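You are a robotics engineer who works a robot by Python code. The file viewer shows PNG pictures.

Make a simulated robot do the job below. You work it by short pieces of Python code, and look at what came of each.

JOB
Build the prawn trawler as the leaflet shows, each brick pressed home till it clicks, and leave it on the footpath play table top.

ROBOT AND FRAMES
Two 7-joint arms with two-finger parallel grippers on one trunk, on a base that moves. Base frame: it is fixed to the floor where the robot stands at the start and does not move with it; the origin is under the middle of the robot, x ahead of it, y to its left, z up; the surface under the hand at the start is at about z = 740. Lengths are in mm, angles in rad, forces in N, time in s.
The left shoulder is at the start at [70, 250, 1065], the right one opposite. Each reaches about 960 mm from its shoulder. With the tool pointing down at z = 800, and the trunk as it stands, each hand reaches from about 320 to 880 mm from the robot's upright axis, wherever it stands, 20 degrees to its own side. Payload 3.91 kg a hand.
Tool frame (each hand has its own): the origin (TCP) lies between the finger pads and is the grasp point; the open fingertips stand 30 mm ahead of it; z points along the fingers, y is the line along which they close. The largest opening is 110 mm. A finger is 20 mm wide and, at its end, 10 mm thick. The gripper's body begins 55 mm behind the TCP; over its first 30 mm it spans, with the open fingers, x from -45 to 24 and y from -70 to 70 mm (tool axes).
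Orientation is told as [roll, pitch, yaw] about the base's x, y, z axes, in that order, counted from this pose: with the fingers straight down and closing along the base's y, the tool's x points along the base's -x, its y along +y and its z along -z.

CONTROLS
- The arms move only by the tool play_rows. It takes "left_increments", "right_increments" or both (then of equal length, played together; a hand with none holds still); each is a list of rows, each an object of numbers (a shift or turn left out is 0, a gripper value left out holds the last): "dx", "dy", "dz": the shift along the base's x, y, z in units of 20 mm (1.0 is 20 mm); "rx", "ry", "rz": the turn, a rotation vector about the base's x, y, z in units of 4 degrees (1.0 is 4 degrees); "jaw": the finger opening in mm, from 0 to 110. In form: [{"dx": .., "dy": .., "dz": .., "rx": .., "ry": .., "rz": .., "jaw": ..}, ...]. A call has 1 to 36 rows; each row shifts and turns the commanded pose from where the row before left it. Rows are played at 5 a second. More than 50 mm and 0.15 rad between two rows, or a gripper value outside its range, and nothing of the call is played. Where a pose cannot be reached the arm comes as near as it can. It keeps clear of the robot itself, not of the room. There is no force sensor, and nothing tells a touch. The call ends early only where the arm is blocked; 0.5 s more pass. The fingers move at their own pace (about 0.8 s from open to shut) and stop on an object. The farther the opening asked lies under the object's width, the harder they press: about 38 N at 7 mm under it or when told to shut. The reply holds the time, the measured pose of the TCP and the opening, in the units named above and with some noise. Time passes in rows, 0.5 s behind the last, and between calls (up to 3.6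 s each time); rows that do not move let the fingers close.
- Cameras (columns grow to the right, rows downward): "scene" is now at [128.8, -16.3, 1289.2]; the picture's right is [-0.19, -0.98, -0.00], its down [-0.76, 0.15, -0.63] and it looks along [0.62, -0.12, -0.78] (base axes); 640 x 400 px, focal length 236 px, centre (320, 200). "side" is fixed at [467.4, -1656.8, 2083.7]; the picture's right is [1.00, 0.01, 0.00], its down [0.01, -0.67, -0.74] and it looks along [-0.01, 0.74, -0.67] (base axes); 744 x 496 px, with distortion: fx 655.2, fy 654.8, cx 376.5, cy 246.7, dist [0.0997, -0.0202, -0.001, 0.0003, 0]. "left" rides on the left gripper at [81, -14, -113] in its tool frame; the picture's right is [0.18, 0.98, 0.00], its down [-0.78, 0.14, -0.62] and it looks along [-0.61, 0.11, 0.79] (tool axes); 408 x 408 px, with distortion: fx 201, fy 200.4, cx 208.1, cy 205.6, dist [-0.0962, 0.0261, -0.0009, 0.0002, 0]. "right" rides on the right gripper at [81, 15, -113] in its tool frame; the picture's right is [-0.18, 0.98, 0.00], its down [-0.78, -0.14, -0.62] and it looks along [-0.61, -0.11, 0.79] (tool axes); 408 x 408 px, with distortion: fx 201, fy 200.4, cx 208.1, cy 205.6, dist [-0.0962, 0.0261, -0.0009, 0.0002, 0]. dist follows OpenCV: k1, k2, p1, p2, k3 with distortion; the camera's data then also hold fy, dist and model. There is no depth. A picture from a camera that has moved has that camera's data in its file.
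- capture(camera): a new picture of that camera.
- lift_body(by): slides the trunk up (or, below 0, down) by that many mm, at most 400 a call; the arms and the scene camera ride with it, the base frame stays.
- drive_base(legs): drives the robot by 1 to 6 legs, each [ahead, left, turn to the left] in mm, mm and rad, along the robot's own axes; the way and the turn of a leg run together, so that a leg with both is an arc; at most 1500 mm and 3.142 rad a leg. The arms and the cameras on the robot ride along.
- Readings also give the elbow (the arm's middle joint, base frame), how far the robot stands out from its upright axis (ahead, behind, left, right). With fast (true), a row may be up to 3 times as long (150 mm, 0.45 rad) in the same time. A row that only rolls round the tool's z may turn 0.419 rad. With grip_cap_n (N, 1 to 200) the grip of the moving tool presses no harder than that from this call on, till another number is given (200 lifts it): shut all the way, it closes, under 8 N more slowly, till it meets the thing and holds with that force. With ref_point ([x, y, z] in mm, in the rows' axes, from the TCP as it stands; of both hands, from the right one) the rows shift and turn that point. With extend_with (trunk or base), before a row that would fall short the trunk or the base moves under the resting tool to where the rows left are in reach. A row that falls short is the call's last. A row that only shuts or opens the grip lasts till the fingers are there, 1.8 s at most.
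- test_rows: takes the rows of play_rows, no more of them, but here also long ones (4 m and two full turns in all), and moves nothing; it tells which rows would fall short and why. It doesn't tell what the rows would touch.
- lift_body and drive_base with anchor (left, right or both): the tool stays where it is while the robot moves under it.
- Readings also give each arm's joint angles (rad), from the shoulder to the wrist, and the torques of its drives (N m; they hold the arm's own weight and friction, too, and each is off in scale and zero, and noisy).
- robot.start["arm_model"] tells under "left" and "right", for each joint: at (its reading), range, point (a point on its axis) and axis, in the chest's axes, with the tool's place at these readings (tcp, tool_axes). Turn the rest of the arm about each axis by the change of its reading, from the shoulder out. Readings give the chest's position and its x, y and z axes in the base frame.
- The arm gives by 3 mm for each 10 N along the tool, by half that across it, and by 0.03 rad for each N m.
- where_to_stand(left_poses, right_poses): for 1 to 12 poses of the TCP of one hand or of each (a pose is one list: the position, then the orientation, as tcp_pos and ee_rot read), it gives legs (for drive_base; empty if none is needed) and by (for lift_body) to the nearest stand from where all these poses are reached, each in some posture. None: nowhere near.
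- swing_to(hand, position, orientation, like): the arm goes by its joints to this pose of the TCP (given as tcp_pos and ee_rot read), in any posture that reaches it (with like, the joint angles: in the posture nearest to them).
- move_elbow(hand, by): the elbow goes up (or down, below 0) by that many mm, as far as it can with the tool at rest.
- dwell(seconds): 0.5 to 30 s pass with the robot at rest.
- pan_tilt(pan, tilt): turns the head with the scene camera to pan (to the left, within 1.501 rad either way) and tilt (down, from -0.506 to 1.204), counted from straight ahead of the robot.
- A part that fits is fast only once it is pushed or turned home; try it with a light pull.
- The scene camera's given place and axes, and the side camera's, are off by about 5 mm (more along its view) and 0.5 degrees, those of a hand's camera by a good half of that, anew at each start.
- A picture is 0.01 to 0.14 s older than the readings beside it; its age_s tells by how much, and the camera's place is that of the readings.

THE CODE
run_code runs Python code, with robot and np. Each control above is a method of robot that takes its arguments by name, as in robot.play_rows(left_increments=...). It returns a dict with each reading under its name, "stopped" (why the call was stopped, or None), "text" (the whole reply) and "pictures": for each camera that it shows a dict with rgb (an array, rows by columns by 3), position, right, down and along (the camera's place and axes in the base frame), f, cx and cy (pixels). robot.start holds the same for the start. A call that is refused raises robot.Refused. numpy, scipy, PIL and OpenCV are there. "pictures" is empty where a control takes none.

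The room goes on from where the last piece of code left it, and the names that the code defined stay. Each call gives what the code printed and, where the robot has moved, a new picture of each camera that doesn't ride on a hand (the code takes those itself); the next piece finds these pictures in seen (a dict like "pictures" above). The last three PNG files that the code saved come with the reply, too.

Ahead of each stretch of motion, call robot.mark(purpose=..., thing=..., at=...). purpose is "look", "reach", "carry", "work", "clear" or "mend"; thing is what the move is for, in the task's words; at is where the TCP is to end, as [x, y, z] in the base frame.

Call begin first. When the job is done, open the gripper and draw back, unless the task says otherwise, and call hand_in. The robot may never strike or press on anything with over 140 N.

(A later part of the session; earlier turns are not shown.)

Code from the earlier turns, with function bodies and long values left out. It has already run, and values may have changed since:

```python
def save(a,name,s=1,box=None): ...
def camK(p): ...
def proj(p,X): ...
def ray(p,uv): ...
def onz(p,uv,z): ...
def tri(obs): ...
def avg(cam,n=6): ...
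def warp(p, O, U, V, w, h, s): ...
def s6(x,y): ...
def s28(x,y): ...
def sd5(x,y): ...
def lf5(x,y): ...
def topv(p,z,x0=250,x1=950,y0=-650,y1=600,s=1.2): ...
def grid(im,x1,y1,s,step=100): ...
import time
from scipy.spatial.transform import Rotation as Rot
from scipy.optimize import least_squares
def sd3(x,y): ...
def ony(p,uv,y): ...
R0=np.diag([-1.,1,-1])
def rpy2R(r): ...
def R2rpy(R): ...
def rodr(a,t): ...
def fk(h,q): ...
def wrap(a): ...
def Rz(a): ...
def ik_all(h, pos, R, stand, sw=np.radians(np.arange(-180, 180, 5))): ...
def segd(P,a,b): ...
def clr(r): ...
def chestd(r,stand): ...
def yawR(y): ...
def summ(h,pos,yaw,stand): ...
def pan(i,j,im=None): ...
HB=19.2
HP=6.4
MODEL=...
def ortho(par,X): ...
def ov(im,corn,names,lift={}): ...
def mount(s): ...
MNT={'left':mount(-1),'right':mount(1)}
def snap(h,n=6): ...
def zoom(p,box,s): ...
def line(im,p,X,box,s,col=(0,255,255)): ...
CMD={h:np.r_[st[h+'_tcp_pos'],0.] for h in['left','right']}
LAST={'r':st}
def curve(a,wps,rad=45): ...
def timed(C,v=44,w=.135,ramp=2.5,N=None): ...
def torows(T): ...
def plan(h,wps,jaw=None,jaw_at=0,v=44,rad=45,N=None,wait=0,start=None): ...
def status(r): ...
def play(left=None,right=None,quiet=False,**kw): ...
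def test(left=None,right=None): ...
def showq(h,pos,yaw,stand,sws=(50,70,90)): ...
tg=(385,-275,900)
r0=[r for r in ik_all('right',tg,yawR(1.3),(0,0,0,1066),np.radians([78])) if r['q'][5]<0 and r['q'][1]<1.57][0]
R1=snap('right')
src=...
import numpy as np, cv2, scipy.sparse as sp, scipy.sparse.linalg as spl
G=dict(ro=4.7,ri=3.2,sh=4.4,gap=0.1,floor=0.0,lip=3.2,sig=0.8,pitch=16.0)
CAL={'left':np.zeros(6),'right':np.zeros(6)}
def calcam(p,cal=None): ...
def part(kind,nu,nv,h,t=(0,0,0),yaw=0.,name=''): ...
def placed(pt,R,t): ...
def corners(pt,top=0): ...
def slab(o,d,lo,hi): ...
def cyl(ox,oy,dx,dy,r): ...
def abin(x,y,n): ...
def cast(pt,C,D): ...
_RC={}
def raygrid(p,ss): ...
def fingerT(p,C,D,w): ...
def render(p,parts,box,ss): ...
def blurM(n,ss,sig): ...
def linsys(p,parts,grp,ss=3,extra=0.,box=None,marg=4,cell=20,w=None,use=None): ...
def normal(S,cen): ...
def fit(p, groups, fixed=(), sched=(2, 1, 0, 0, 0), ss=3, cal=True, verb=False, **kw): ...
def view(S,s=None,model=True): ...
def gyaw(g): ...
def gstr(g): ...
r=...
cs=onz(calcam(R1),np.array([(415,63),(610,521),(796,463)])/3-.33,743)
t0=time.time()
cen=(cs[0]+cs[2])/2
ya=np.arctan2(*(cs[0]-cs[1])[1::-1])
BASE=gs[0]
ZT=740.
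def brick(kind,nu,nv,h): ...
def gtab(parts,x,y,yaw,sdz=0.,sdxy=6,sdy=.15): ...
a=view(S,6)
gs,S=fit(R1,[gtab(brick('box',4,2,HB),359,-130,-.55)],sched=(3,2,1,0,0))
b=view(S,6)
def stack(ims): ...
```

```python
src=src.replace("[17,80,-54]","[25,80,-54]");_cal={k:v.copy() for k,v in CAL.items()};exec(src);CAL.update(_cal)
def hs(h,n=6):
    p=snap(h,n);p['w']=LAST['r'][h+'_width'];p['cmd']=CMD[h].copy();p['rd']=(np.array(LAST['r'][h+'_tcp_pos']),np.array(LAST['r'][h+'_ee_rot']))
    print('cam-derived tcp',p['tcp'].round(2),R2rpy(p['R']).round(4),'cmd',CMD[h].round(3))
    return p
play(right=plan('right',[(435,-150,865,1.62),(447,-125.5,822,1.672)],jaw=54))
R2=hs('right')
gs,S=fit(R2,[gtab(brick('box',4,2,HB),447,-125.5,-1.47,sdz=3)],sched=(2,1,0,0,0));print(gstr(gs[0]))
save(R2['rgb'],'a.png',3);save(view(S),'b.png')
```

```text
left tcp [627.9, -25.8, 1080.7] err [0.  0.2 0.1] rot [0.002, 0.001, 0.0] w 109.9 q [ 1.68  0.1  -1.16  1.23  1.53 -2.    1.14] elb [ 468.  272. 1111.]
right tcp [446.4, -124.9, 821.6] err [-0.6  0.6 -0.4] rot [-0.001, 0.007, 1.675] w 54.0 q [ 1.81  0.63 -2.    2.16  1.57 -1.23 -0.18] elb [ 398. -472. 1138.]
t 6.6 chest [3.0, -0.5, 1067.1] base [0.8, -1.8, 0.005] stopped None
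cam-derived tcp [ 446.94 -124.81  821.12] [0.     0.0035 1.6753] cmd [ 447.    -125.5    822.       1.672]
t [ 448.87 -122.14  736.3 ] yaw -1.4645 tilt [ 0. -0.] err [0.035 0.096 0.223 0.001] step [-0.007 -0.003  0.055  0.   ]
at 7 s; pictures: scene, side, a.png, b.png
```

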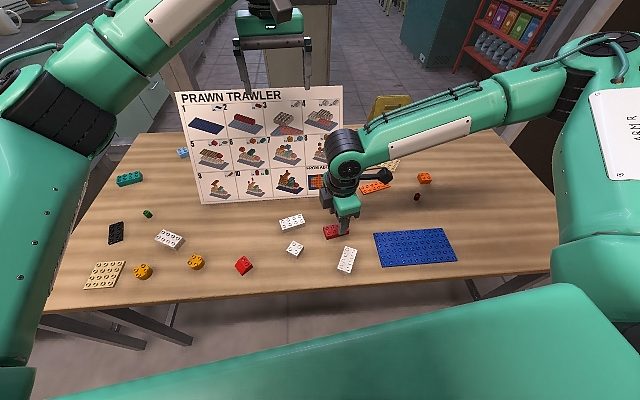

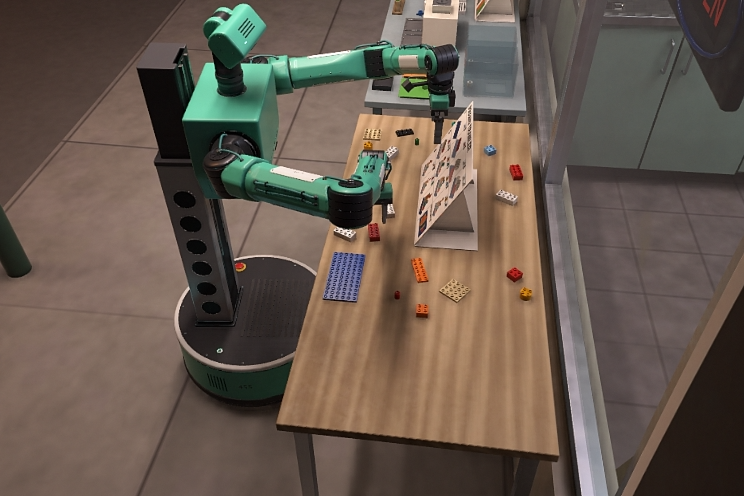

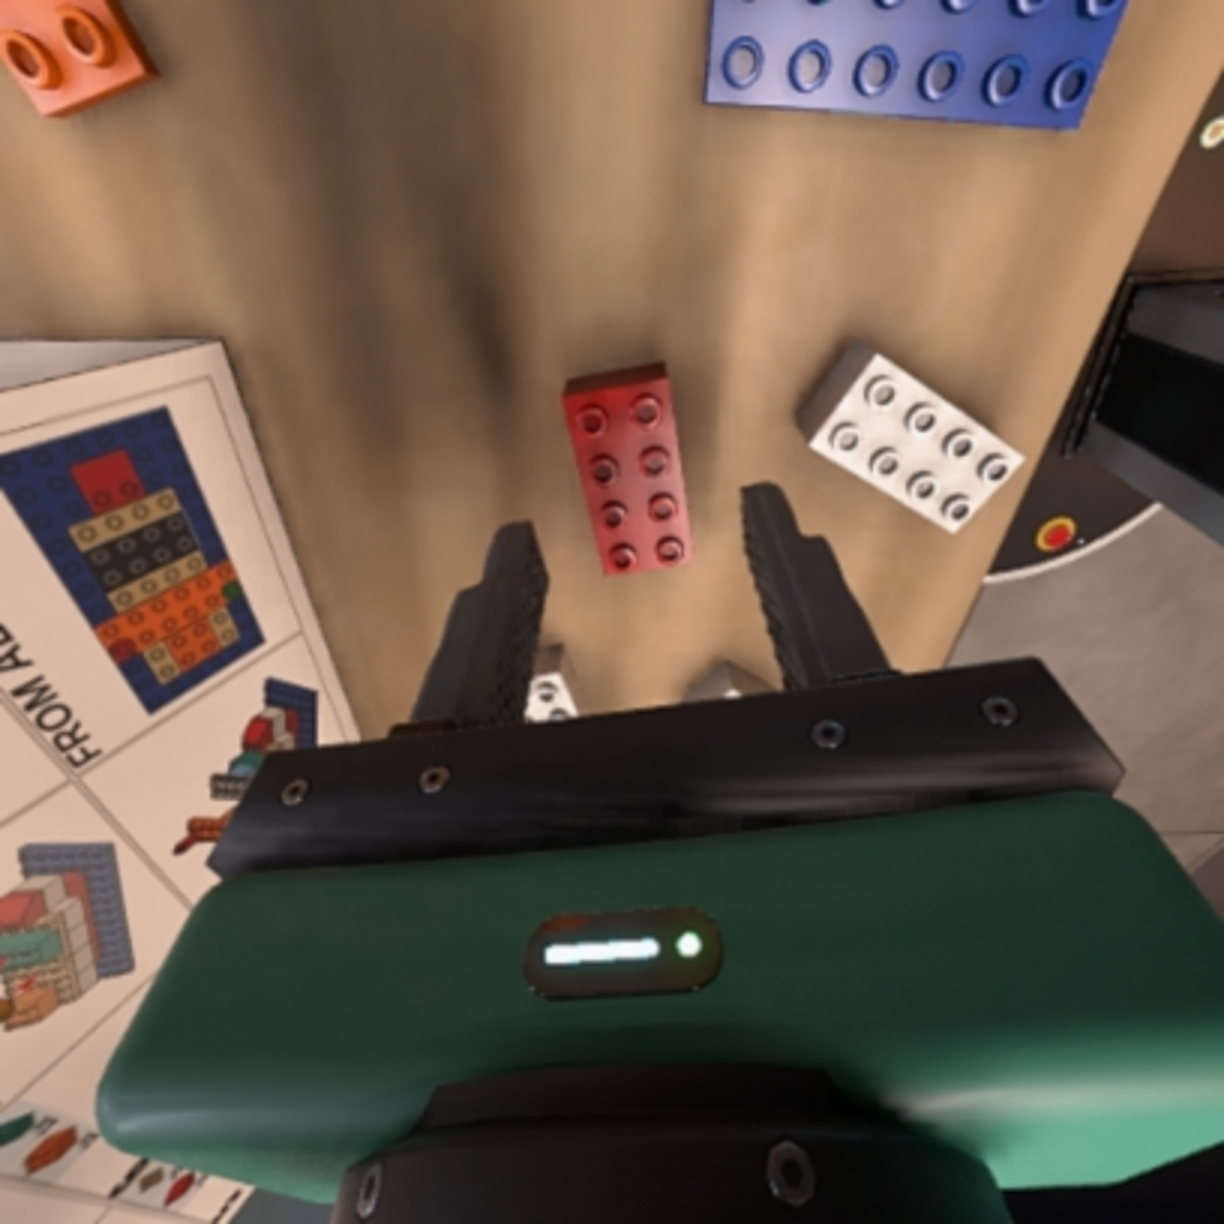

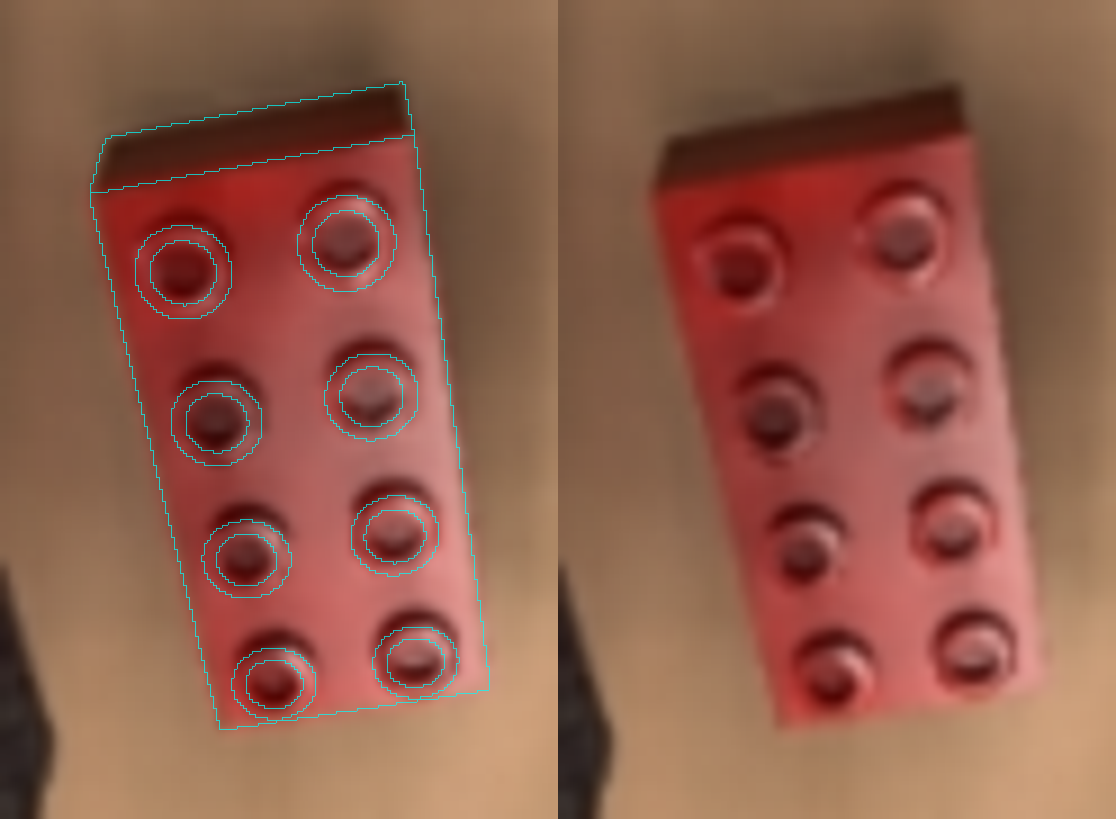

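```python
RED1=gs[0]
g2,S=fit(R2,[gtab(brick('box',4,2,HB),360,-130,-.57,sdz=3)],sched=(2,1,0,0,0));print(gstr(g2[0]));WA=g2[0]
g3,S3=fit(R2,[dict(parts=BASE['parts'],R=Rz(gyaw(BASE)),t=BASE['t'],sd=[4,4,3,0,0,.02])],sched=(2,1,0,0,0));print(gstr(g3[0]))
items=[[R2,RED1],[R2,WA],[R2,g3[0]]]
def cost_items(items,refit=True):
    c=[]
    for it in items:
        g=it[1]
        if refit:
            g=fit(it[0],[g],sched=(0,0),ss=4)[0][0]
        S=linsys(calcam(it[0]),[placed(q,g['R'],g['t']) for q in g['parts']],[0]*len(g['parts']),ss=4);c.append(S['cost'])
    return np.array(c)
t0=time.time()
for rnd in range(2):
  for key,vals in [('sig',[.5,.65,.8,.95]),('sh',[3.2,3.8,4.4,5]),('ro',[4.3,4.6,4.9,5.2]),('ri',[2.6,2.9,3.2,3.5]),('gap',[0,.15,.3,.5]),('floor',[-1,0,1,2])]:
    cs=[]
    for v in vals:
        G[key]=v;cs.append(cost_items(items))
    cs=np.array(cs);G[key]=vals[int(np.argmin((cs/cs.mean(0)).sum(1)))]
    if rnd: print(key,vals,cs.T.round(3).tolist(),G[key])
    for it in items: it[1]=fit(it[0],[it[1]],sched=(0,),ss=4)[0][0]
print(time.time()-t0)
for it in items: print(gstr(it[1]))
```

```text
t [ 359.27 -128.76  736.65] yaw -0.5703 tilt [0. 0.] err [0.054 0.051 0.117 0.001] step [-0.022  0.029 -0.054  0.   ]
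t [ 366.69 -309.64  743.19] yaw -1.6767 tilt [0. 0.] err [0.058 0.02  0.093 0.001] step [-0.01  -0.002 -0.032  0.   ]
sig [0.5, 0.65, 0.8, 0.95] [[0.529, 0.496, 0.484, 0.494], [0.555, 0.498, 0.558, 0.696], [0.585, 0.542, 0.538, 0.56]] 0.65
sh [3.2, 3.8, 4.4, 5] [[0.505, 0.496, 0.488, 0.491], [0.526, 0.498, 0.546, 0.644], [0.561, 0.542, 0.547, 0.565]] 3.8
ro [4.3, 4.6, 4.9, 5.2] [[0.529, 0.496, 0.505, 0.553], [0.623, 0.498, 0.576, 0.725], [0.641, 0.542, 0.582, 0.678]] 4.6
ri [2.6, 2.9, 3.2, 3.5] [[0.528, 0.502, 0.496, 0.506], [0.604, 0.516, 0.498, 0.579], [0.606, 0.564, 0.542, 0.584]] 3.2
gap [0, 0.15, 0.3, 0.5] [[0.503, 0.496, 0.491, 0.495], [0.495, 0.498, 0.525, 0.585], [0.561, 0.542, 0.541, 0.565]] 0.15
floor [-1, 0, 1, 2] [[0.501, 0.496, 0.499, 0.515], [0.521, 0.498, 0.524, 0.57], [0.552, 0.542, 0.557, 0.586]] 0
61.394206523895264
t [ 448.85 -122.3   736.59] yaw -1.4640 tilt [ 0. -0.] err [0.032 0.093 0.213 0.001] step [-0.001 -0.001  0.001 -0.   ]
t [ 359.5  -128.91  737.18] yaw -0.5703 tilt [-0.  0.] err [0.042 0.04  0.091 0.001] step [-0.001  0.001 -0.002  0.   ]
t [ 366.73 -309.58  743.43] yaw -1.6768 tilt [-0.  0.] err [0.052 0.017 0.084 0.   ] step [0.002 0.    0.002 0.   ]
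at 7 s; pictures: none, as the robot has not moved
```

```python
G.update(sig=.7,sh=4.0,ro=4.65,ri=3.15,gap=.15,floor=0.)
def scan_h(p,g,vals,top=True):
    out=[]
    for v in vals:
        q=dict(g['parts'][0]);h0=q['h'];q['h']=v;q['t']=q['t']+[0,0,h0-v];gg=dict(g,parts=[q])
        gg=fit(p,[gg],sched=(0,0,0),ss=4)[0][0];S=linsys(calcam(p),[placed(q,gg['R'],gg['t'])],[0],ss=4)
        out.append((v,round(S['cost'],3),round(gg['t'][2]+q['t'][2]+v,2)))
    print(out)
scan_h(R2,items[1][1],[16,17.5,18.4,19.2,20,21]);scan_h(R2,items[0][1],[16,17.5,18.4,19.2,20,21])
g0,S0_=fit(F0right,[dict(parts=BASE['parts'],R=Rz(gyaw(BASE)),t=BASE['t'],sd=[4,4,3,0,0,.02])],sched=(2,1,0,0,0));print('start',gstr(g0[0]))
g1,S1_=fit(R1,[dict(parts=BASE['parts'],R=Rz(gyaw(BASE)),t=BASE['t'],sd=[4,4,3,0,0,.02])],sched=(2,1,0,0,0));print('R1',gstr(g1[0]))
scan_h(R1,g1[0],[1.6,3.2,4.8,6.4,8])
g4,S4=fit(R1,[gtab(brick('box',6,2,HP),573,-283,-1.4,sdz=3)],sched=(3,2,1,0,0,0));print('orange',gstr(g4[0]));scan_h(R1,g4[0],[3.2,4.8,6.4,8,9.6])
g5,S5=fit(R1,[dict(WA,sd=[4,4,4,0,0,.05])],sched=(2,1,0,0,0));print('white in R1',gstr(g5[0]));scan_h(R1,g5[0],[16,17.5,18.4,19.2,20,21])
save(stack([view(S0_),view(S4,6),view(S5,6)]),'a.png')
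```

```text
[(16, np.float64(0.497), np.float64(756.3)), (17.5, np.float64(0.499), np.float64(756.29)), (18.4, np.float64(0.504), np.float64(756.29)), (19.2, np.float64(0.509), np.float64(756.29)), (20, np.float64(0.516), np.float64(756.3)), (21, np.float64(0.52), np.float64(756.32))]
[(16, np.float64(0.515), np.float64(756.45)), (17.5, np.float64(0.494), np.float64(756.26)), (18.4, np.float64(0.484), np.float64(756.03)), (19.2, np.float64(0.481), np.float64(755.85)), (20, np.float64(0.483), np.float64(755.64)), (21, np.float64(0.49), np.float64(755.43))]
start t [ 366.08 -310.86  741.62] yaw -1.6770 tilt [ 0. -0.] err [0.119 0.113 0.282 0.001] step [ 0.026  0.018 -0.056  0.   ]
R1 t [ 366.4  -310.    743.86] yaw -1.6775 tilt [ 0. -0.] err [0.019 0.021 0.08  0.   ] step [-0.006  0.016 -0.012  0.   ]
[(1.6, np.float64(0.533), np.float64(743.86)), (3.2, np.float64(0.533), np.float64(743.86)), (4.8, np.float64(0.533), np.float64(743.86)), (6.4, np.float64(0.533), np.float64(743.86)), (8, np.float64(0.533), np.float64(743.86))]
orange t [ 584.22 -281.68  737.15] yaw -1.3917 tilt [-0.  0.] err [0.383 0.096 0.457 0.002] step [ 0.132  0.011 -0.133 -0.   ]
[(3.2, np.float64(0.615), np.float64(745.29)), (4.8, np.float64(0.499), np.float64(744.63)), (6.4, np.float64(0.513), np.float64(743.5)), (8, np.float64(0.624), np.float64(742.92)), (9.6, np.float64(0.711), np.float64(742.72))]
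white in R1 t [ 359.   -130.03  738.13] yaw -0.5701 tilt [-0.  0.] err [0.053 0.349 0.424 0.002] step [-0.034  0.227 -0.239  0.   ]
[(16, np.float64(0.646), np.float64(757.78)), (17.5, np.float64(0.587), np.float64(757.73)), (18.4, np.float64(0.55), np.float64(757.58)), (19.2, np.float64(0.54), np.float64(757.34)), (20, np.float64(0.556), np.float64(757.18)), (21, np.float64(0.581), np.float64(757.11))]
at 7 s; pictures: a.png
```

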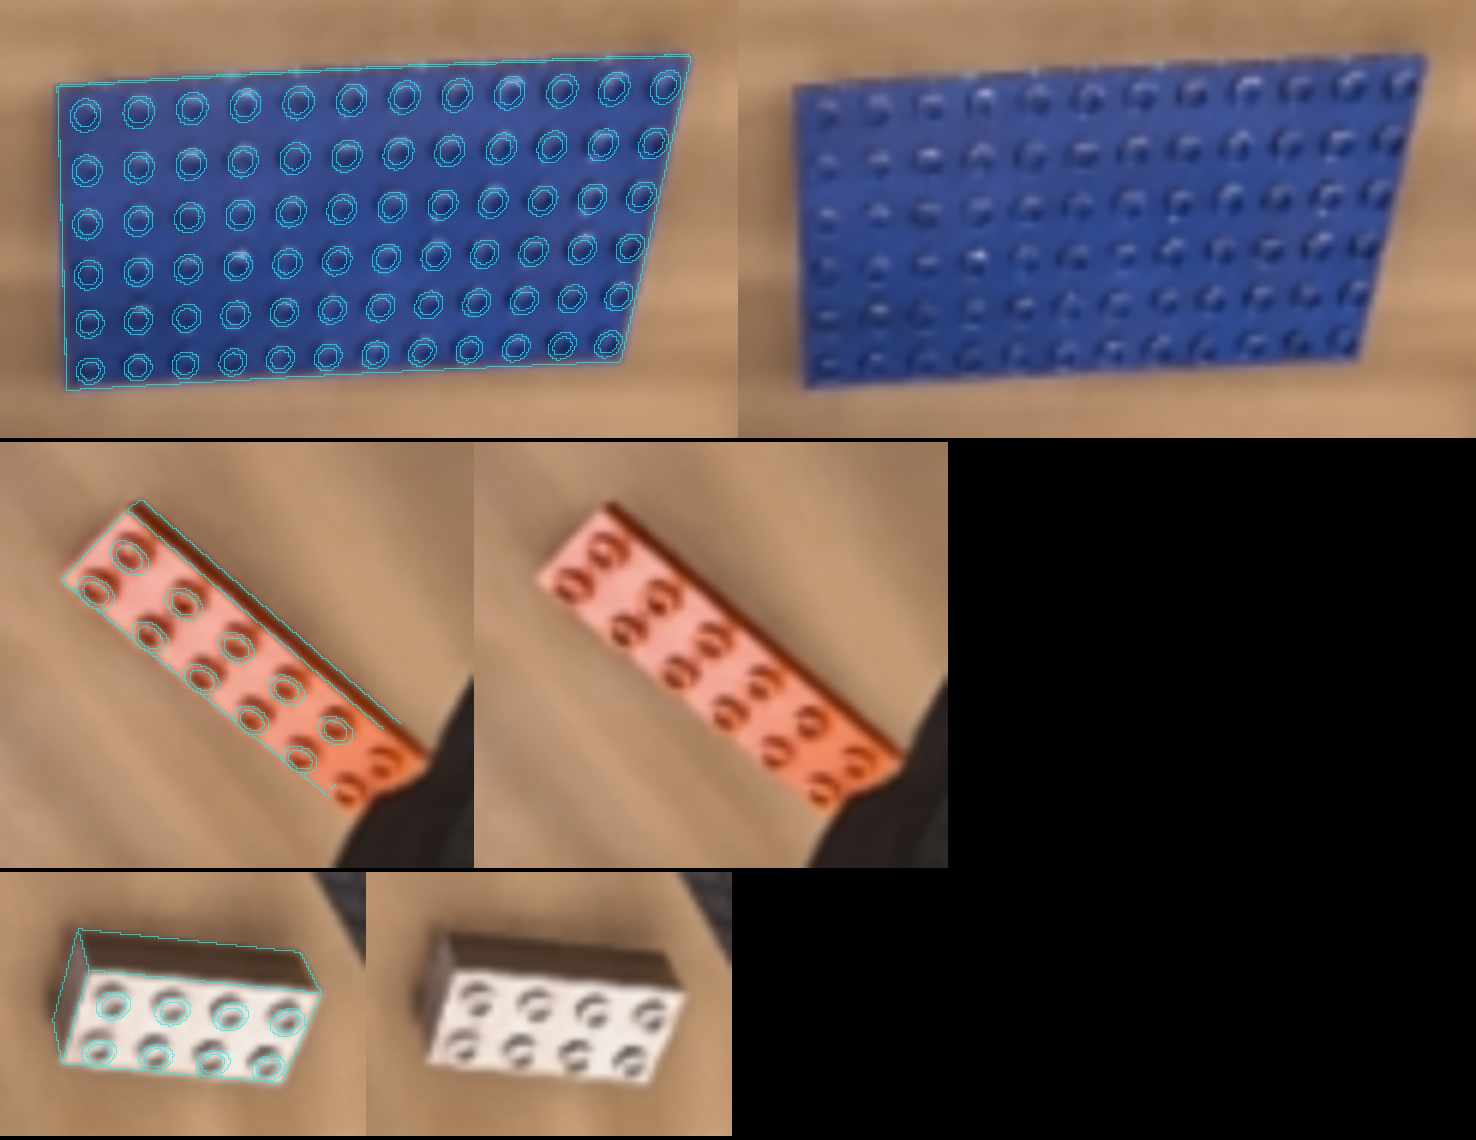

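```python
ZT=737.2
RED1=items[0][1]
rows=plan('right',[(448.9,-122.8,775.5,1.676)],v=25)+[dict(jaw=0.)]
play(right=rows)
R3=hs('right')
gs,S=fit(R3,[dict(RED1,sd=[3,3,3,.01,.01,.05])],sched=(2,1,0,0,0),ss=4);print(gstr(gs[0]))
def inhand(p,g): return p['R'].T@g['R'],p['R'].T@(g['t']-p['tcp'])
Rh,th=inhand(R3,gs[0]);print(th,Rh.round(4))
save(view(S),'b.png');save(R3['rgb'],'a.png',2.5)
```

```text
left tcp [628.0, -25.8, 1080.6] err [0.1 0.2 0. ] rot [0.002, 0.001, 0.0] w 109.9 q [ 1.68  0.1  -1.16  1.22  1.53 -2.01  1.14] elb [ 470.  272. 1114.]
right tcp [449.3, -123.7, 776.2] err [ 0.4 -0.9  0.7] rot [0.001, 0.005, 1.675] w 30.5 q [ 1.74  0.6  -2.05  2.13  1.48 -1.18 -0.16] elb [ 406. -459. 1110.]
t 8.6 chest [0.9, -0.5, 1063.5] base [0.8, -1.8, 0.005] stopped None
cam-derived tcp [ 447.42 -122.04  775.63] [1.0000e-03 1.9000e-03 1.6764e+00] cmd [ 448.9   -122.8    775.5      1.676]
t [ 447.66 -121.88  736.81] yaw -1.4671 tilt [ 0.0063 -0.0002] err [0.1   0.142 0.178 0.001] step [-0.01  -0.018  0.055  0.   ]
[-0.20766233 -0.30170853 38.81706613] [[ 1.      0.0019  0.0028]
 [ 0.0019 -1.     -0.0052]
 [ 0.0028  0.0052 -1.    ]]
at 9 s; pictures: scene, side, b.png, a.png
```

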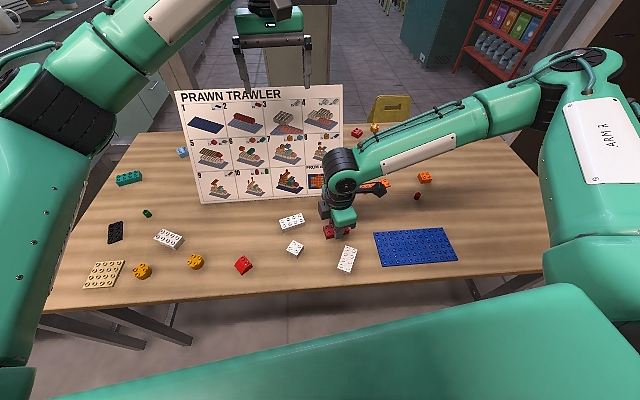

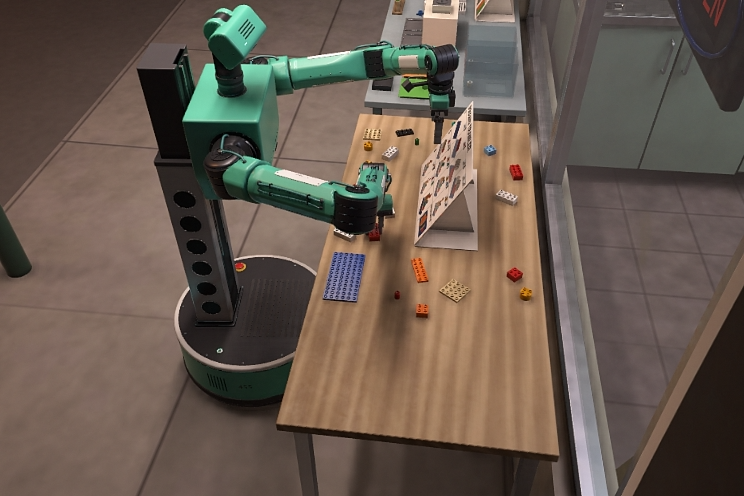

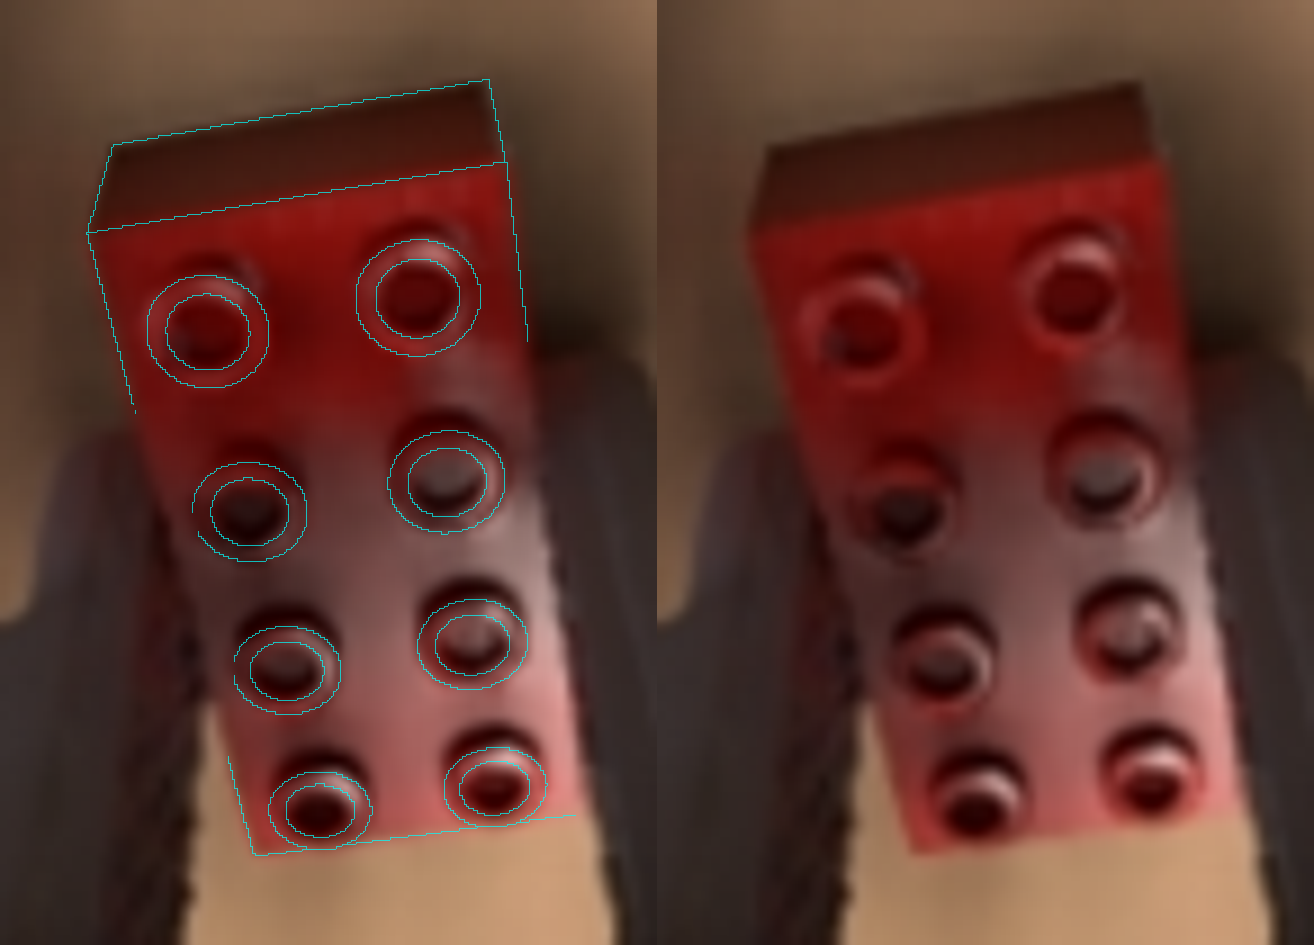

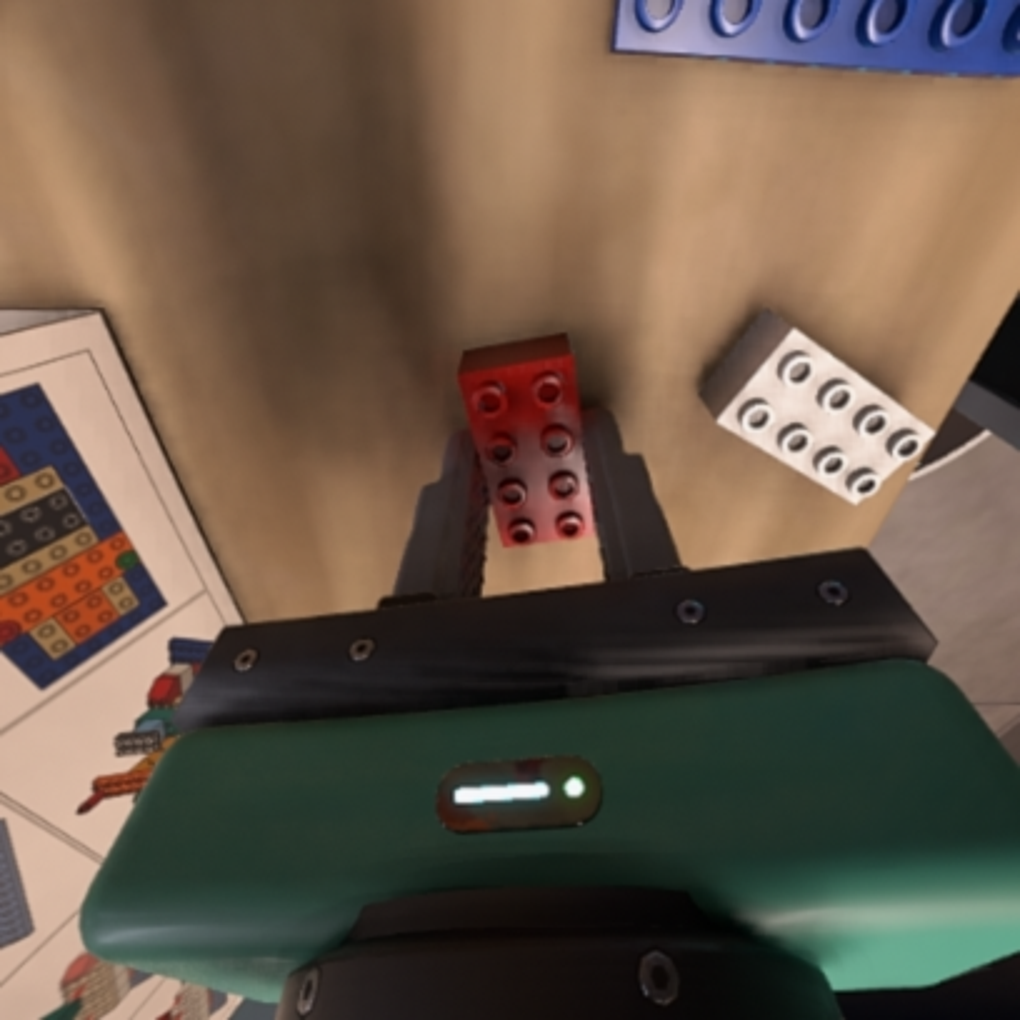

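```python
WA=items[1][1]
g2,S=fit(R3,[dict(WA,sd=[3,3,3,0,0,.05])],sched=(1,0,0,0),ss=4);print('white',gstr(g2[0]))
g3,S3=fit(R3,[dict(parts=BASE['parts'],R=Rz(gyaw(BASE)),t=BASE['t'],sd=[4,4,3,0,0,.02])],sched=(1,0,0,0));print('base',gstr(g3[0]))
R3b=hs('right')
HELD={'right':dict(parts=brick('box',4,2,HB),R=Rh,t=th)}
KIND={'slope':'slope','y1':'round','y2':'round','y3':'round','rl':'round','gl':'round'}
def mpart(n):
    u,v,a,b,w,h=MODEL[n]
    return part(KIND.get(n,'box'),a,b,h,((u+a/2-6)*16,(v+b/2-3)*16,w),name=n)
BUILT=['base']
MP=dict(R=Rz(-1.677),t=np.array([366.6,-309.8,743.5]))
def tcp_for(h,n,up=0.,yaw=None):
    # TCP pose (x,y,z,yaw) that puts the held part at its place, up mm above home
    H=HELD[h];tg=MP['R']@mpart(n)['t']+MP['t']
    hy=np.arctan2(*(R0@H['R'])[1::-1,0]);want=gyaw(MP)-hy
    ref=CMD[h][3] if yaw is None else yaw
    per=H.get('per',np.pi);want=ref+(want-ref+per/2)%per-per/2
    return np.r_[tg+[0,0,up]-yawR(want)@H['t'],want]
T=tcp_for('right','red2',10);print(T)
robot.mark(purpose='carry',thing='red 2x4 brick',at=[float(x) for x in T[:3]-[0,0,10]])
c=CMD['right']
play(right=plan('right',[c+[0,0,48,0],T+[0,0,35,0],T],rad=40))
R4=hs('right');save(R4['rgb'],'a.png',3)
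```

```text
white t [ 358.89 -128.81  736.71] yaw -0.5686 tilt [-0.  0.] err [0.036 0.032 0.056 0.   ] step [-0.008  0.006 -0.009 -0.   ]
base t [ 366.23 -309.59  743.24] yaw -1.6772 tilt [-0.  0.] err [0.042 0.017 0.065 0.   ] step [-0.002  0.    -0.014  0.   ]
cam-derived tcp [ 447.42 -122.04  775.63] [1.0000e-03 1.9000e-03 1.6764e+00] cmd [ 448.9   -122.8    775.5      1.676]
[ 362.88618528 -341.7948367   792.31706613    1.46653365]
left tcp [628.0, -26.4, 1080.6] err [ 0.1 -0.4  0. ] rot [0.002, 0.001, 0.0] w 109.9 q [ 1.68  0.1  -1.16  1.22  1.53 -2.01  1.14] elb [ 470.  272. 1114.]
right tcp [363.1, -343.2, 791.9] err [ 0.2 -1.4 -0.4] rot [0.002, 0.0, 1.463] w 30.5 q [ 1.89  1.37 -2.21  2.4   1.37 -1.31 -0.43] elb [ 166. -640. 1079.]
t 11.0 chest [0.5, -0.9, 1063.9] base [0.8, -1.8, 0.005] stopped None
cam-derived tcp [ 362.36 -342.38  791.02] [1.1000e-03 8.0000e-04 1.4644e+00] cmd [ 362.886 -341.795  792.317    1.467]
at 11 s; pictures: scene, side, a.png
```

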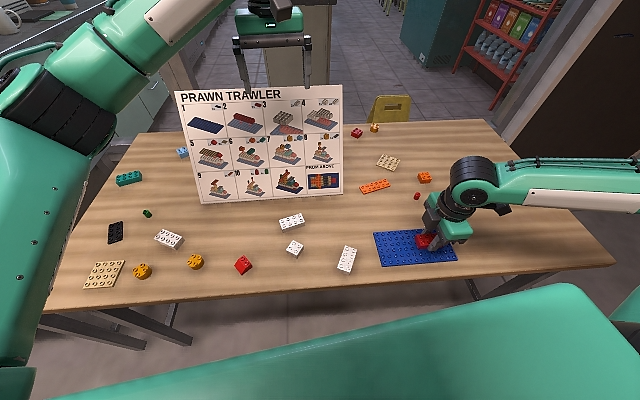

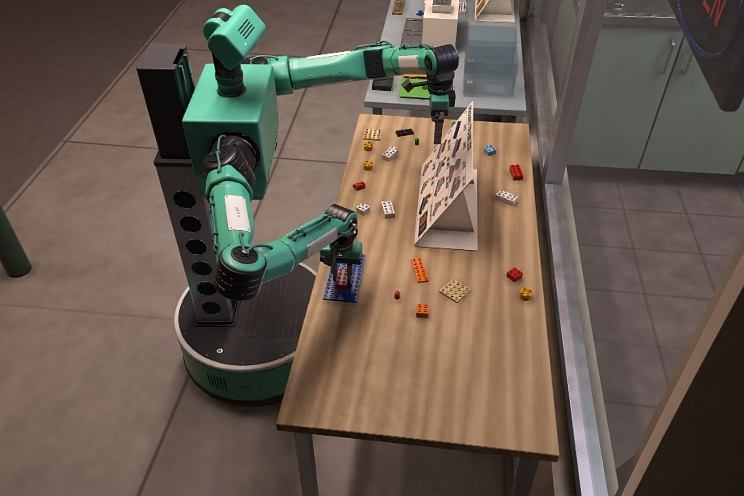

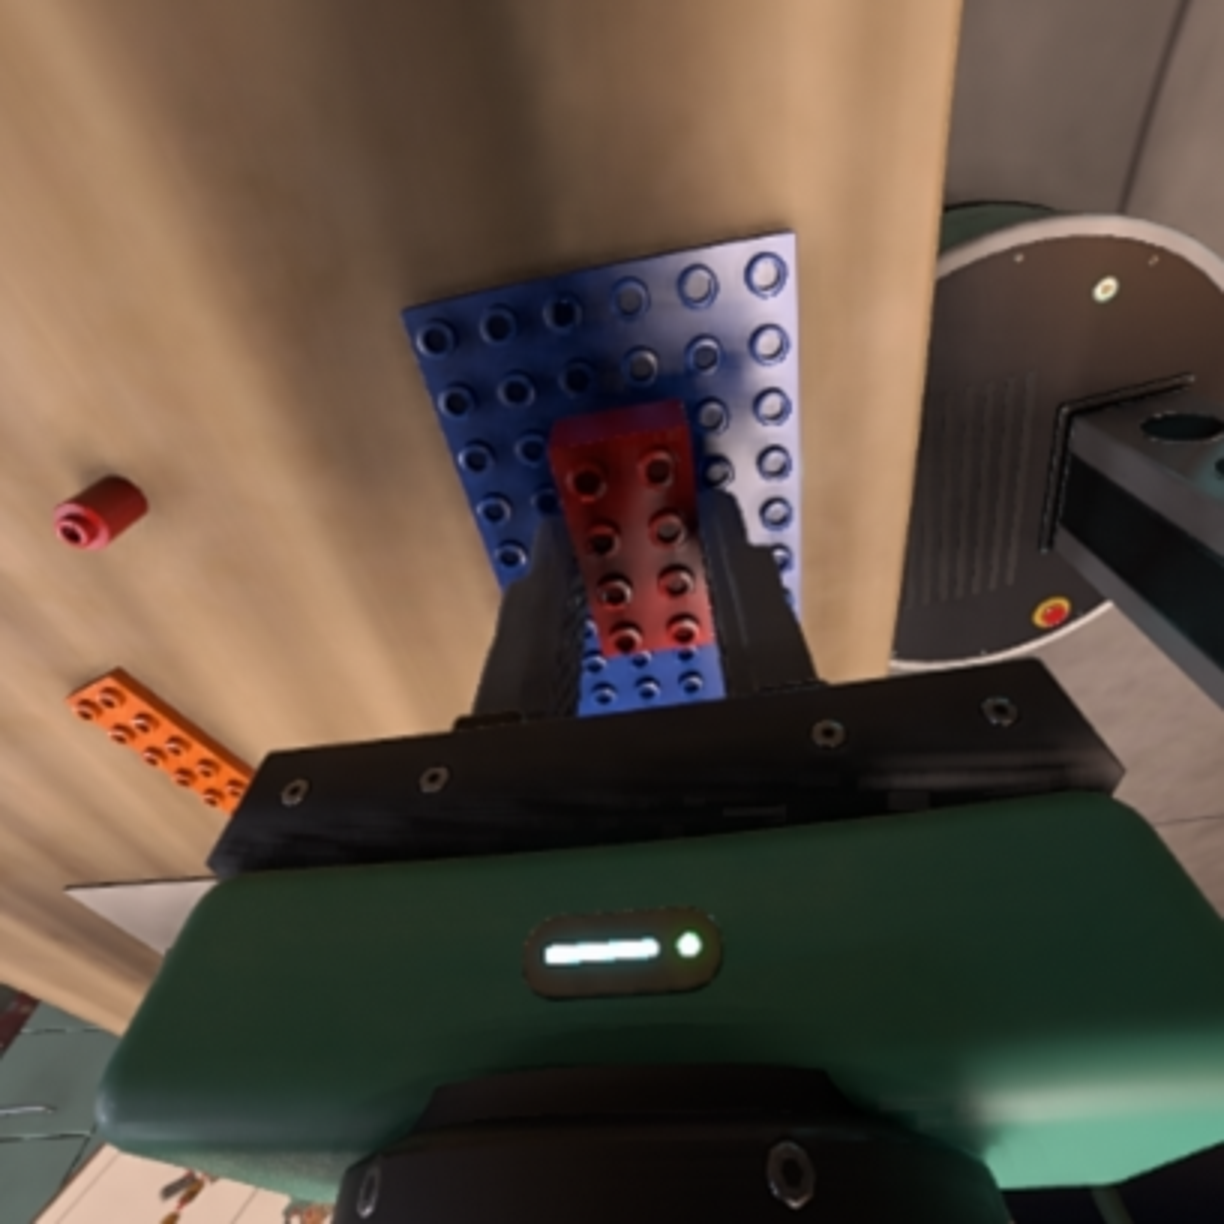

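```python
def measure(p,n,sched=(1,0,0,0),sdh=(1.5,1.5,.6,.006,.006,.01),sdm=(2,2,.8,.004,.004,.015),show=True,upd=True):
    h=p['h'];H=HELD[h]
    gh=dict(parts=H['parts'],R=p['R']@H['R'],t=p['tcp']+p['R']@H['t'],sd=list(sdh))
    gm=dict(parts=[mpart(k) for k in BUILT],R=MP['R'],t=MP['t'],sd=list(sdm))
    (gh,gm),S=fit(p,[gh,gm],sched=sched,ss=3)
    Rh,th=inhand(p,gh)
    rel=gm['R'].T@(gh['t']-gm['t'])-mpart(n)['t'];per=H.get('per',np.pi);Rr=gm['R'].T@gh['R'];dy=(np.arctan2(Rr[1,0],Rr[0,0])+per/2)%per-per/2
    print('held',th.round(2),'was',H['t'].round(2),'err',gh['err'][:3].round(2),'step',gh['step'][:3].round(2));print('model',gstr(gm))
    print('off home (u,v,w)',rel.round(2),'yaw %.4f'%dy,'tilt',Rr[:2,2].round(4),'rms %.1f'%S['rms'])
    if upd: H['R'],H['t']=Rh,th;MP['R']=Rz(gyaw(gm));MP['t']=gm['t']
    if show: save(view(S),'m.png')
    return dict(rel=rel,dy=dy,gm=gm,gh=gh,S=S,d=np.r_[-(Rz(gyaw(gm))@rel),-dy])
m=measure(R4,'red2')
```

```text
held [ 0.45 -0.11 38.02] was [-0.21 -0.3  38.82] err [0.1  0.17 0.21] step [0.   0.   0.02]
model t [ 367.04 -309.61  742.67] yaw -1.6789 tilt [-0.0043  0.0009] err [0.03  0.027 0.068 0.   ] step [ 0.008  0.01  -0.032  0.   ]
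off home (u,v,w) [ 1.57 -1.01 10.32] yaw -0.0069 tilt [-0.0048  0.0132] rms 11.3
at 11 s; pictures: m.png
```

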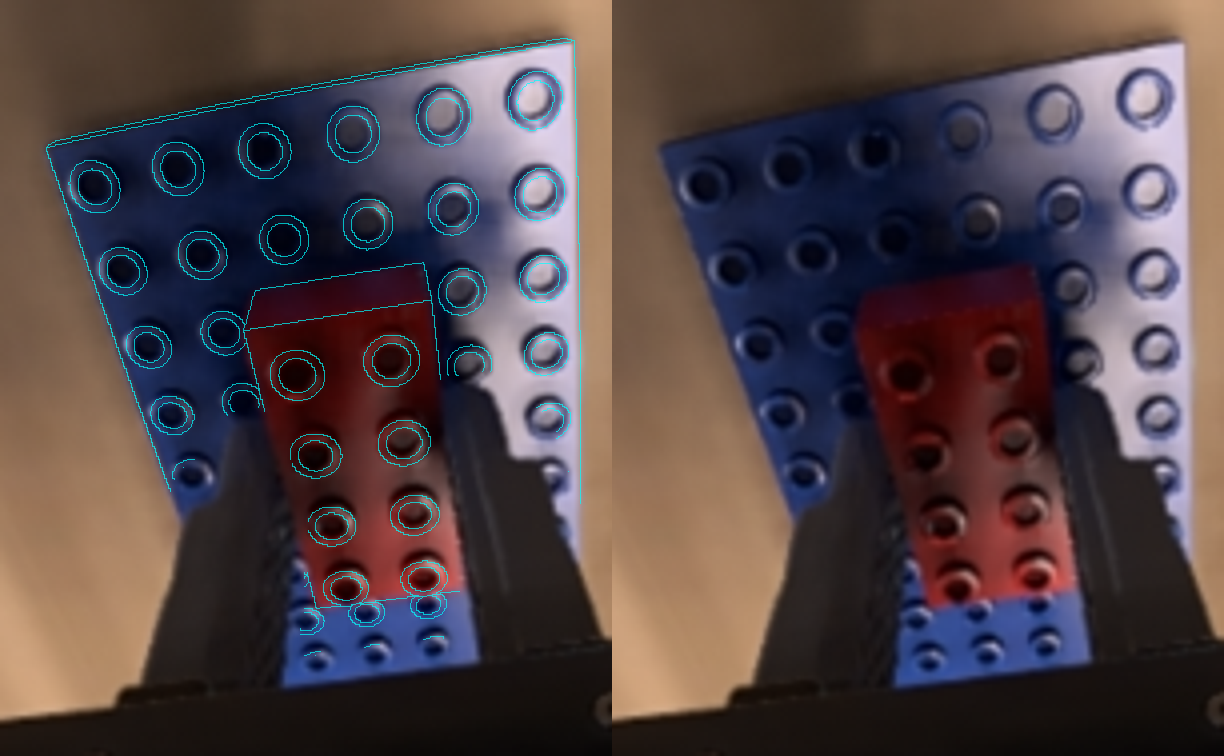

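```python
g,S=fit(R3,[dict(parts=brick('box',4,2,HB),R=Rz(-1.467),t=np.array([447.66,-121.88,736.8]),sd=[2,2,0,0,0,.02])],sched=(1,0,0,0),ss=4)
Rh,th=inhand(R3,g[0]);print(th,gstr(g[0]))
HELD['right'].update(R=Rh,t=th)
m=measure(R4,'red2',sdh=(1.5,1.5,0,0,0,.01),sdm=(2,2,1,0,0,.015),show=False,upd=False)
MP['t'][2]=743.2
m=measure(R4,'red2',sdh=(1.5,1.5,0,0,0,.01),sdm=(2,2,0,0,0,.015),show=False,upd=False)
m0=measure(R4,'red2',sdh=(0,0,0,0,0,0),sdm=(2,2,0,0,0,.015),show=False,upd=False)
print(LAST['r']['right_joint torques'])
```

```text
[-0.20946198 -0.41628213 38.8280069 ] t [ 447.78 -121.87  736.8 ] yaw -1.4680 tilt [ 0. -0.] err [0.032 0.028 0.    0.001] step [ 0.001  0.004  0.    -0.   ]
held [-0.19 -0.33 38.83] was [-0.21 -0.42 38.83] err [0.04 0.04 0.  ] step [-0.01  0.01 -0.  ]
model t [ 367.04 -309.61  742.67] yaw -1.6782 tilt [-0.  0.] err [0.03  0.026 0.059 0.   ] step [ 0.004  0.006 -0.002  0.   ]
off home (u,v,w) [ 0.93 -0.85  9.52] yaw -0.0080 tilt [0.0011 0.    ] rms 11.3
held [-0.18 -0.33 38.83] was [-0.21 -0.42 38.83] err [0.04 0.04 0.  ] step [-0.02  0.01 -0.  ]
model t [ 367.1  -309.76  743.2 ] yaw -1.6790 tilt [-0. -0.] err [0.03  0.021 0.    0.   ] step [-0.001  0.001  0.     0.   ]
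off home (u,v,w) [ 0.8  -0.91  8.99] yaw -0.0077 tilt [0.0011 0.    ] rms 11.6
held [-0.21 -0.42 38.83] was [-0.21 -0.42 38.83] err [0. 0. 0.] step [-0. -0. -0.]
model t [ 367.09 -309.76  743.2 ] yaw -1.6789 tilt [-0. -0.] err [0.03  0.021 0.    0.   ] step [-0.002  0.001  0.     0.   ]
off home (u,v,w) [ 0.77 -0.82  8.99] yaw -0.0011 tilt [0.0011 0.0001] rms 11.6
[10.49, -4.22, 6.72, 2.03, 0.19, -0.08, -0.15]
at 11 s; pictures: none, as the robot has not moved
```

```python
def seg(d,n):
    d=np.asarray(d,float)/n
    return [dict(dx=d[0]/20,dy=d[1]/20,dz=d[2]/20,rz=float(np.degrees(d[3])/4)) for i in range(n)]
d=np.r_[-(MP['R']@[0.8,-0.87,0])[:2],-3.0,0.004]
robot.mark(purpose='work',thing='red 2x4 brick',at=[float(x) for x in CMD['right'][:3]+[d[0],d[1],-9.2]])
tau0=np.array(LAST['r']['right_joint torques'])
r=play(right=seg(d,1)+seg([0,0,-8.2,0],4))
R5=hs('right');print(np.array(r['right_joint torques'])-tau0)
m=measure(R5,'red2',sdh=(1.5,1.5,0,0,0,.005),sdm=(2,2,1,0,0,.015),upd=False)
```

```text
left tcp [627.5, -26.2, 1080.8] err [-0.4 -0.2  0.2] rot [0.002, 0.001, 0.0] w 109.9 q [ 1.68  0.1  -1.16  1.22  1.53 -2.01  1.14] elb [ 467.  272. 1116.]
right tcp [363.3, -342.5, 784.6] err [-0.5 -1.4  3.5] rot [0.003, 0.005, 1.474] w 30.5 q [ 1.87  1.36 -2.21  2.4   1.35 -1.29 -0.43] elb [ 167. -637. 1082.]
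t 12.2 chest [1.6, -0.3, 1065.6] base [0.8, -1.8, 0.005] stopped None
cam-derived tcp [ 362.87 -340.88  783.72] [0.0034 0.0042 1.4757] cmd [ 363.837 -341.093  781.117    1.471]
[-3.24 -0.7  -1.95  0.28 -0.07  0.63  0.03]
held [-0.22 -0.33 38.83] was [-0.21 -0.42 38.83] err [0.04 0.03 0.  ] step [0.01 0.01 0.  ]
model t [ 366.06 -309.41  742.08] yaw -1.6665 tilt [-0.  0.] err [0.03  0.024 0.055 0.   ] step [-0.008  0.011 -0.051  0.   ]
off home (u,v,w) [-0.42  0.02  2.8 ] yaw -0.0061 tilt [-0.0022  0.0024] rms 11.4
at 12 s; pictures: scene, side, m.png
```

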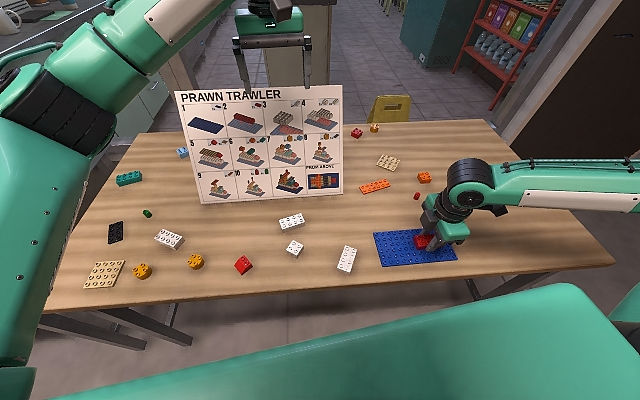

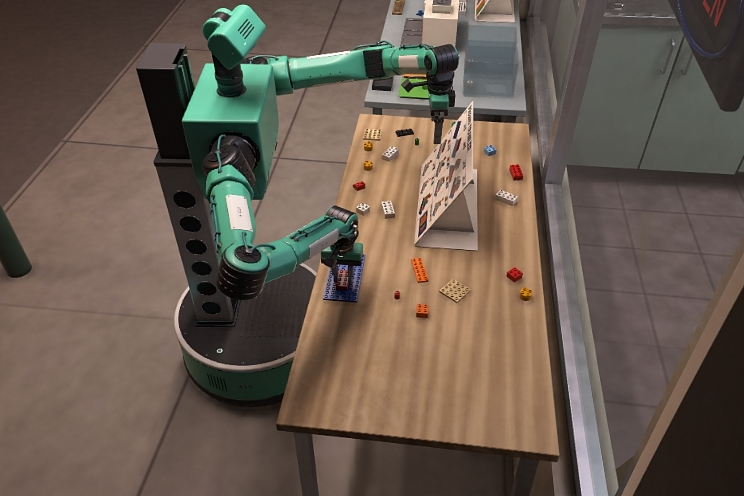

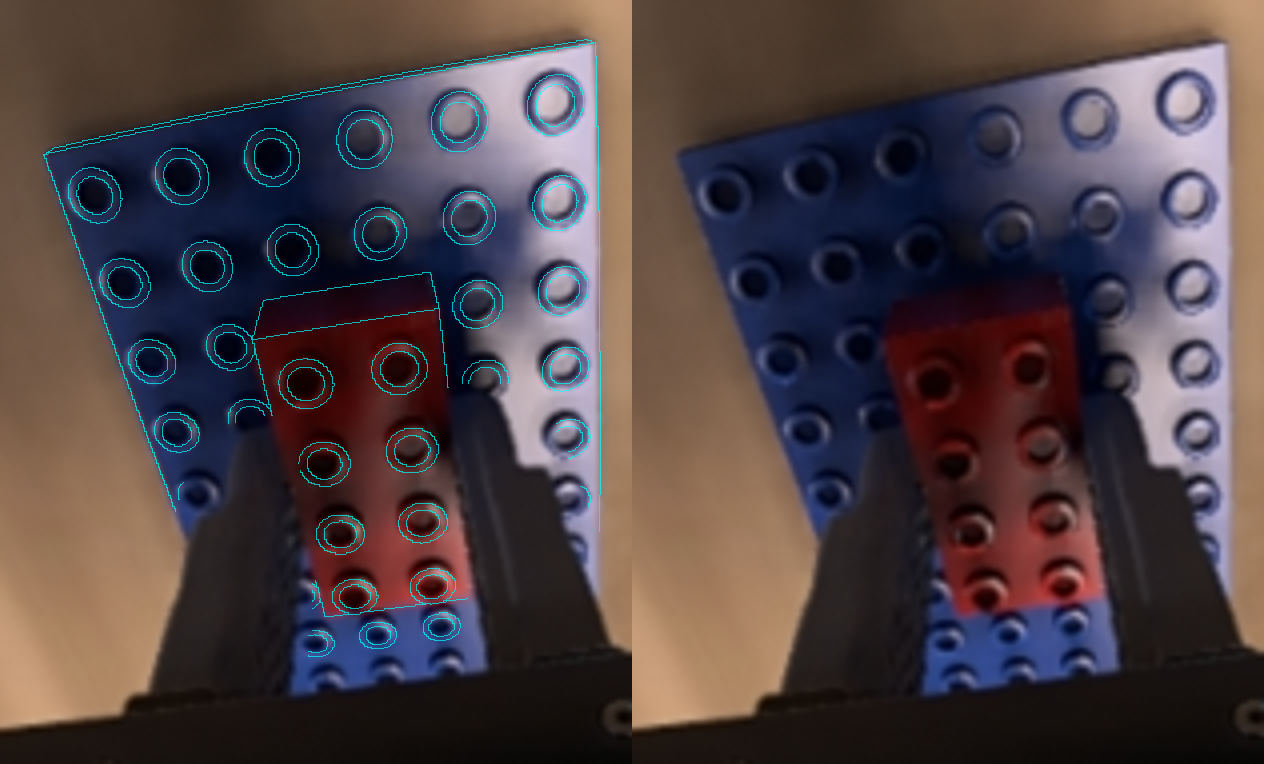

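```python
def force(h,r,tau0):
    p,R,pts,axs=fk(h,r[h+'_joint angles']);J=np.array([np.cross(a,p-q)/1000 for a,q in zip(axs,pts)])
    return -np.linalg.lstsq(J,np.array(r[h+'_joint torques'])-tau0,rcond=None)[0].round(1)
print(force('right',r,tau0))
r=play(right=seg([0,0,-9,0],3));print(force('right',r,tau0))
R6=hs('right')
m=measure(R6,'red2',sdh=(1.5,1.5,1,0,0,.005),sdm=(2,2,1,0,0,.015),upd=False)
m=measure(R6,'red2',sdh=(1.5,1.5,0,0,0,.005),sdm=(2,2,1,0,0,.015),upd=False)
```

```text
[-0.9 -4.4 10.8]
left tcp [626.3, -25.4, 1081.0] err [-1.6  0.6  0.4] rot [0.002, -0.001, 0.0] w 109.9 q [ 1.68  0.1  -1.16  1.22  1.53 -2.01  1.13] elb [ 466.  270. 1114.]
right tcp [364.3, -341.6, 780.7] err [ 0.5 -0.5  8.6] rot [0.0, 0.003, 1.473] w 30.5 q [ 1.8   1.36 -2.15  2.39  1.34 -1.3  -0.43] elb [ 169. -637. 1074.]
t 13.1 chest [-0.2, -0.7, 1064.6] base [0.8, -1.9, 0.005] stopped None
[-1.7 -5.  26.4]
cam-derived tcp [ 363.58 -340.11  782.63] [7.0000e-04 3.2000e-03 1.4758e+00] cmd [ 363.837 -341.093  772.117    1.471]
held [ 0.14 -0.33 38.26] was [-0.21 -0.42 38.83] err [0.05 0.13 0.19] step [-0.    0.01 -0.01]
model t [ 366.85 -308.62  744.09] yaw -1.6668 tilt [-0.  0.] err [0.031 0.025 0.057 0.   ] step [-0.02   0.035  0.208  0.001]
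off home (u,v,w) [-0.07  0.07  0.27] yaw -0.0055 tilt [-0.0013 -0.0004] rms 11.6
held [-0.23 -0.38 38.83] was [-0.21 -0.42 38.83] err [0.04 0.04 0.  ] step [ 0. -0.  0.]
model t [ 366.85 -308.62  744.09] yaw -1.6668 tilt [-0.  0.] err [0.031 0.025 0.057 0.   ] step [-0.02   0.035  0.209  0.001]
off home (u,v,w) [-0.44  0.12 -0.29] yaw -0.0052 tilt [-0.0013 -0.0004] rms 11.6
at 13 s; pictures: scene, side, m.png
```

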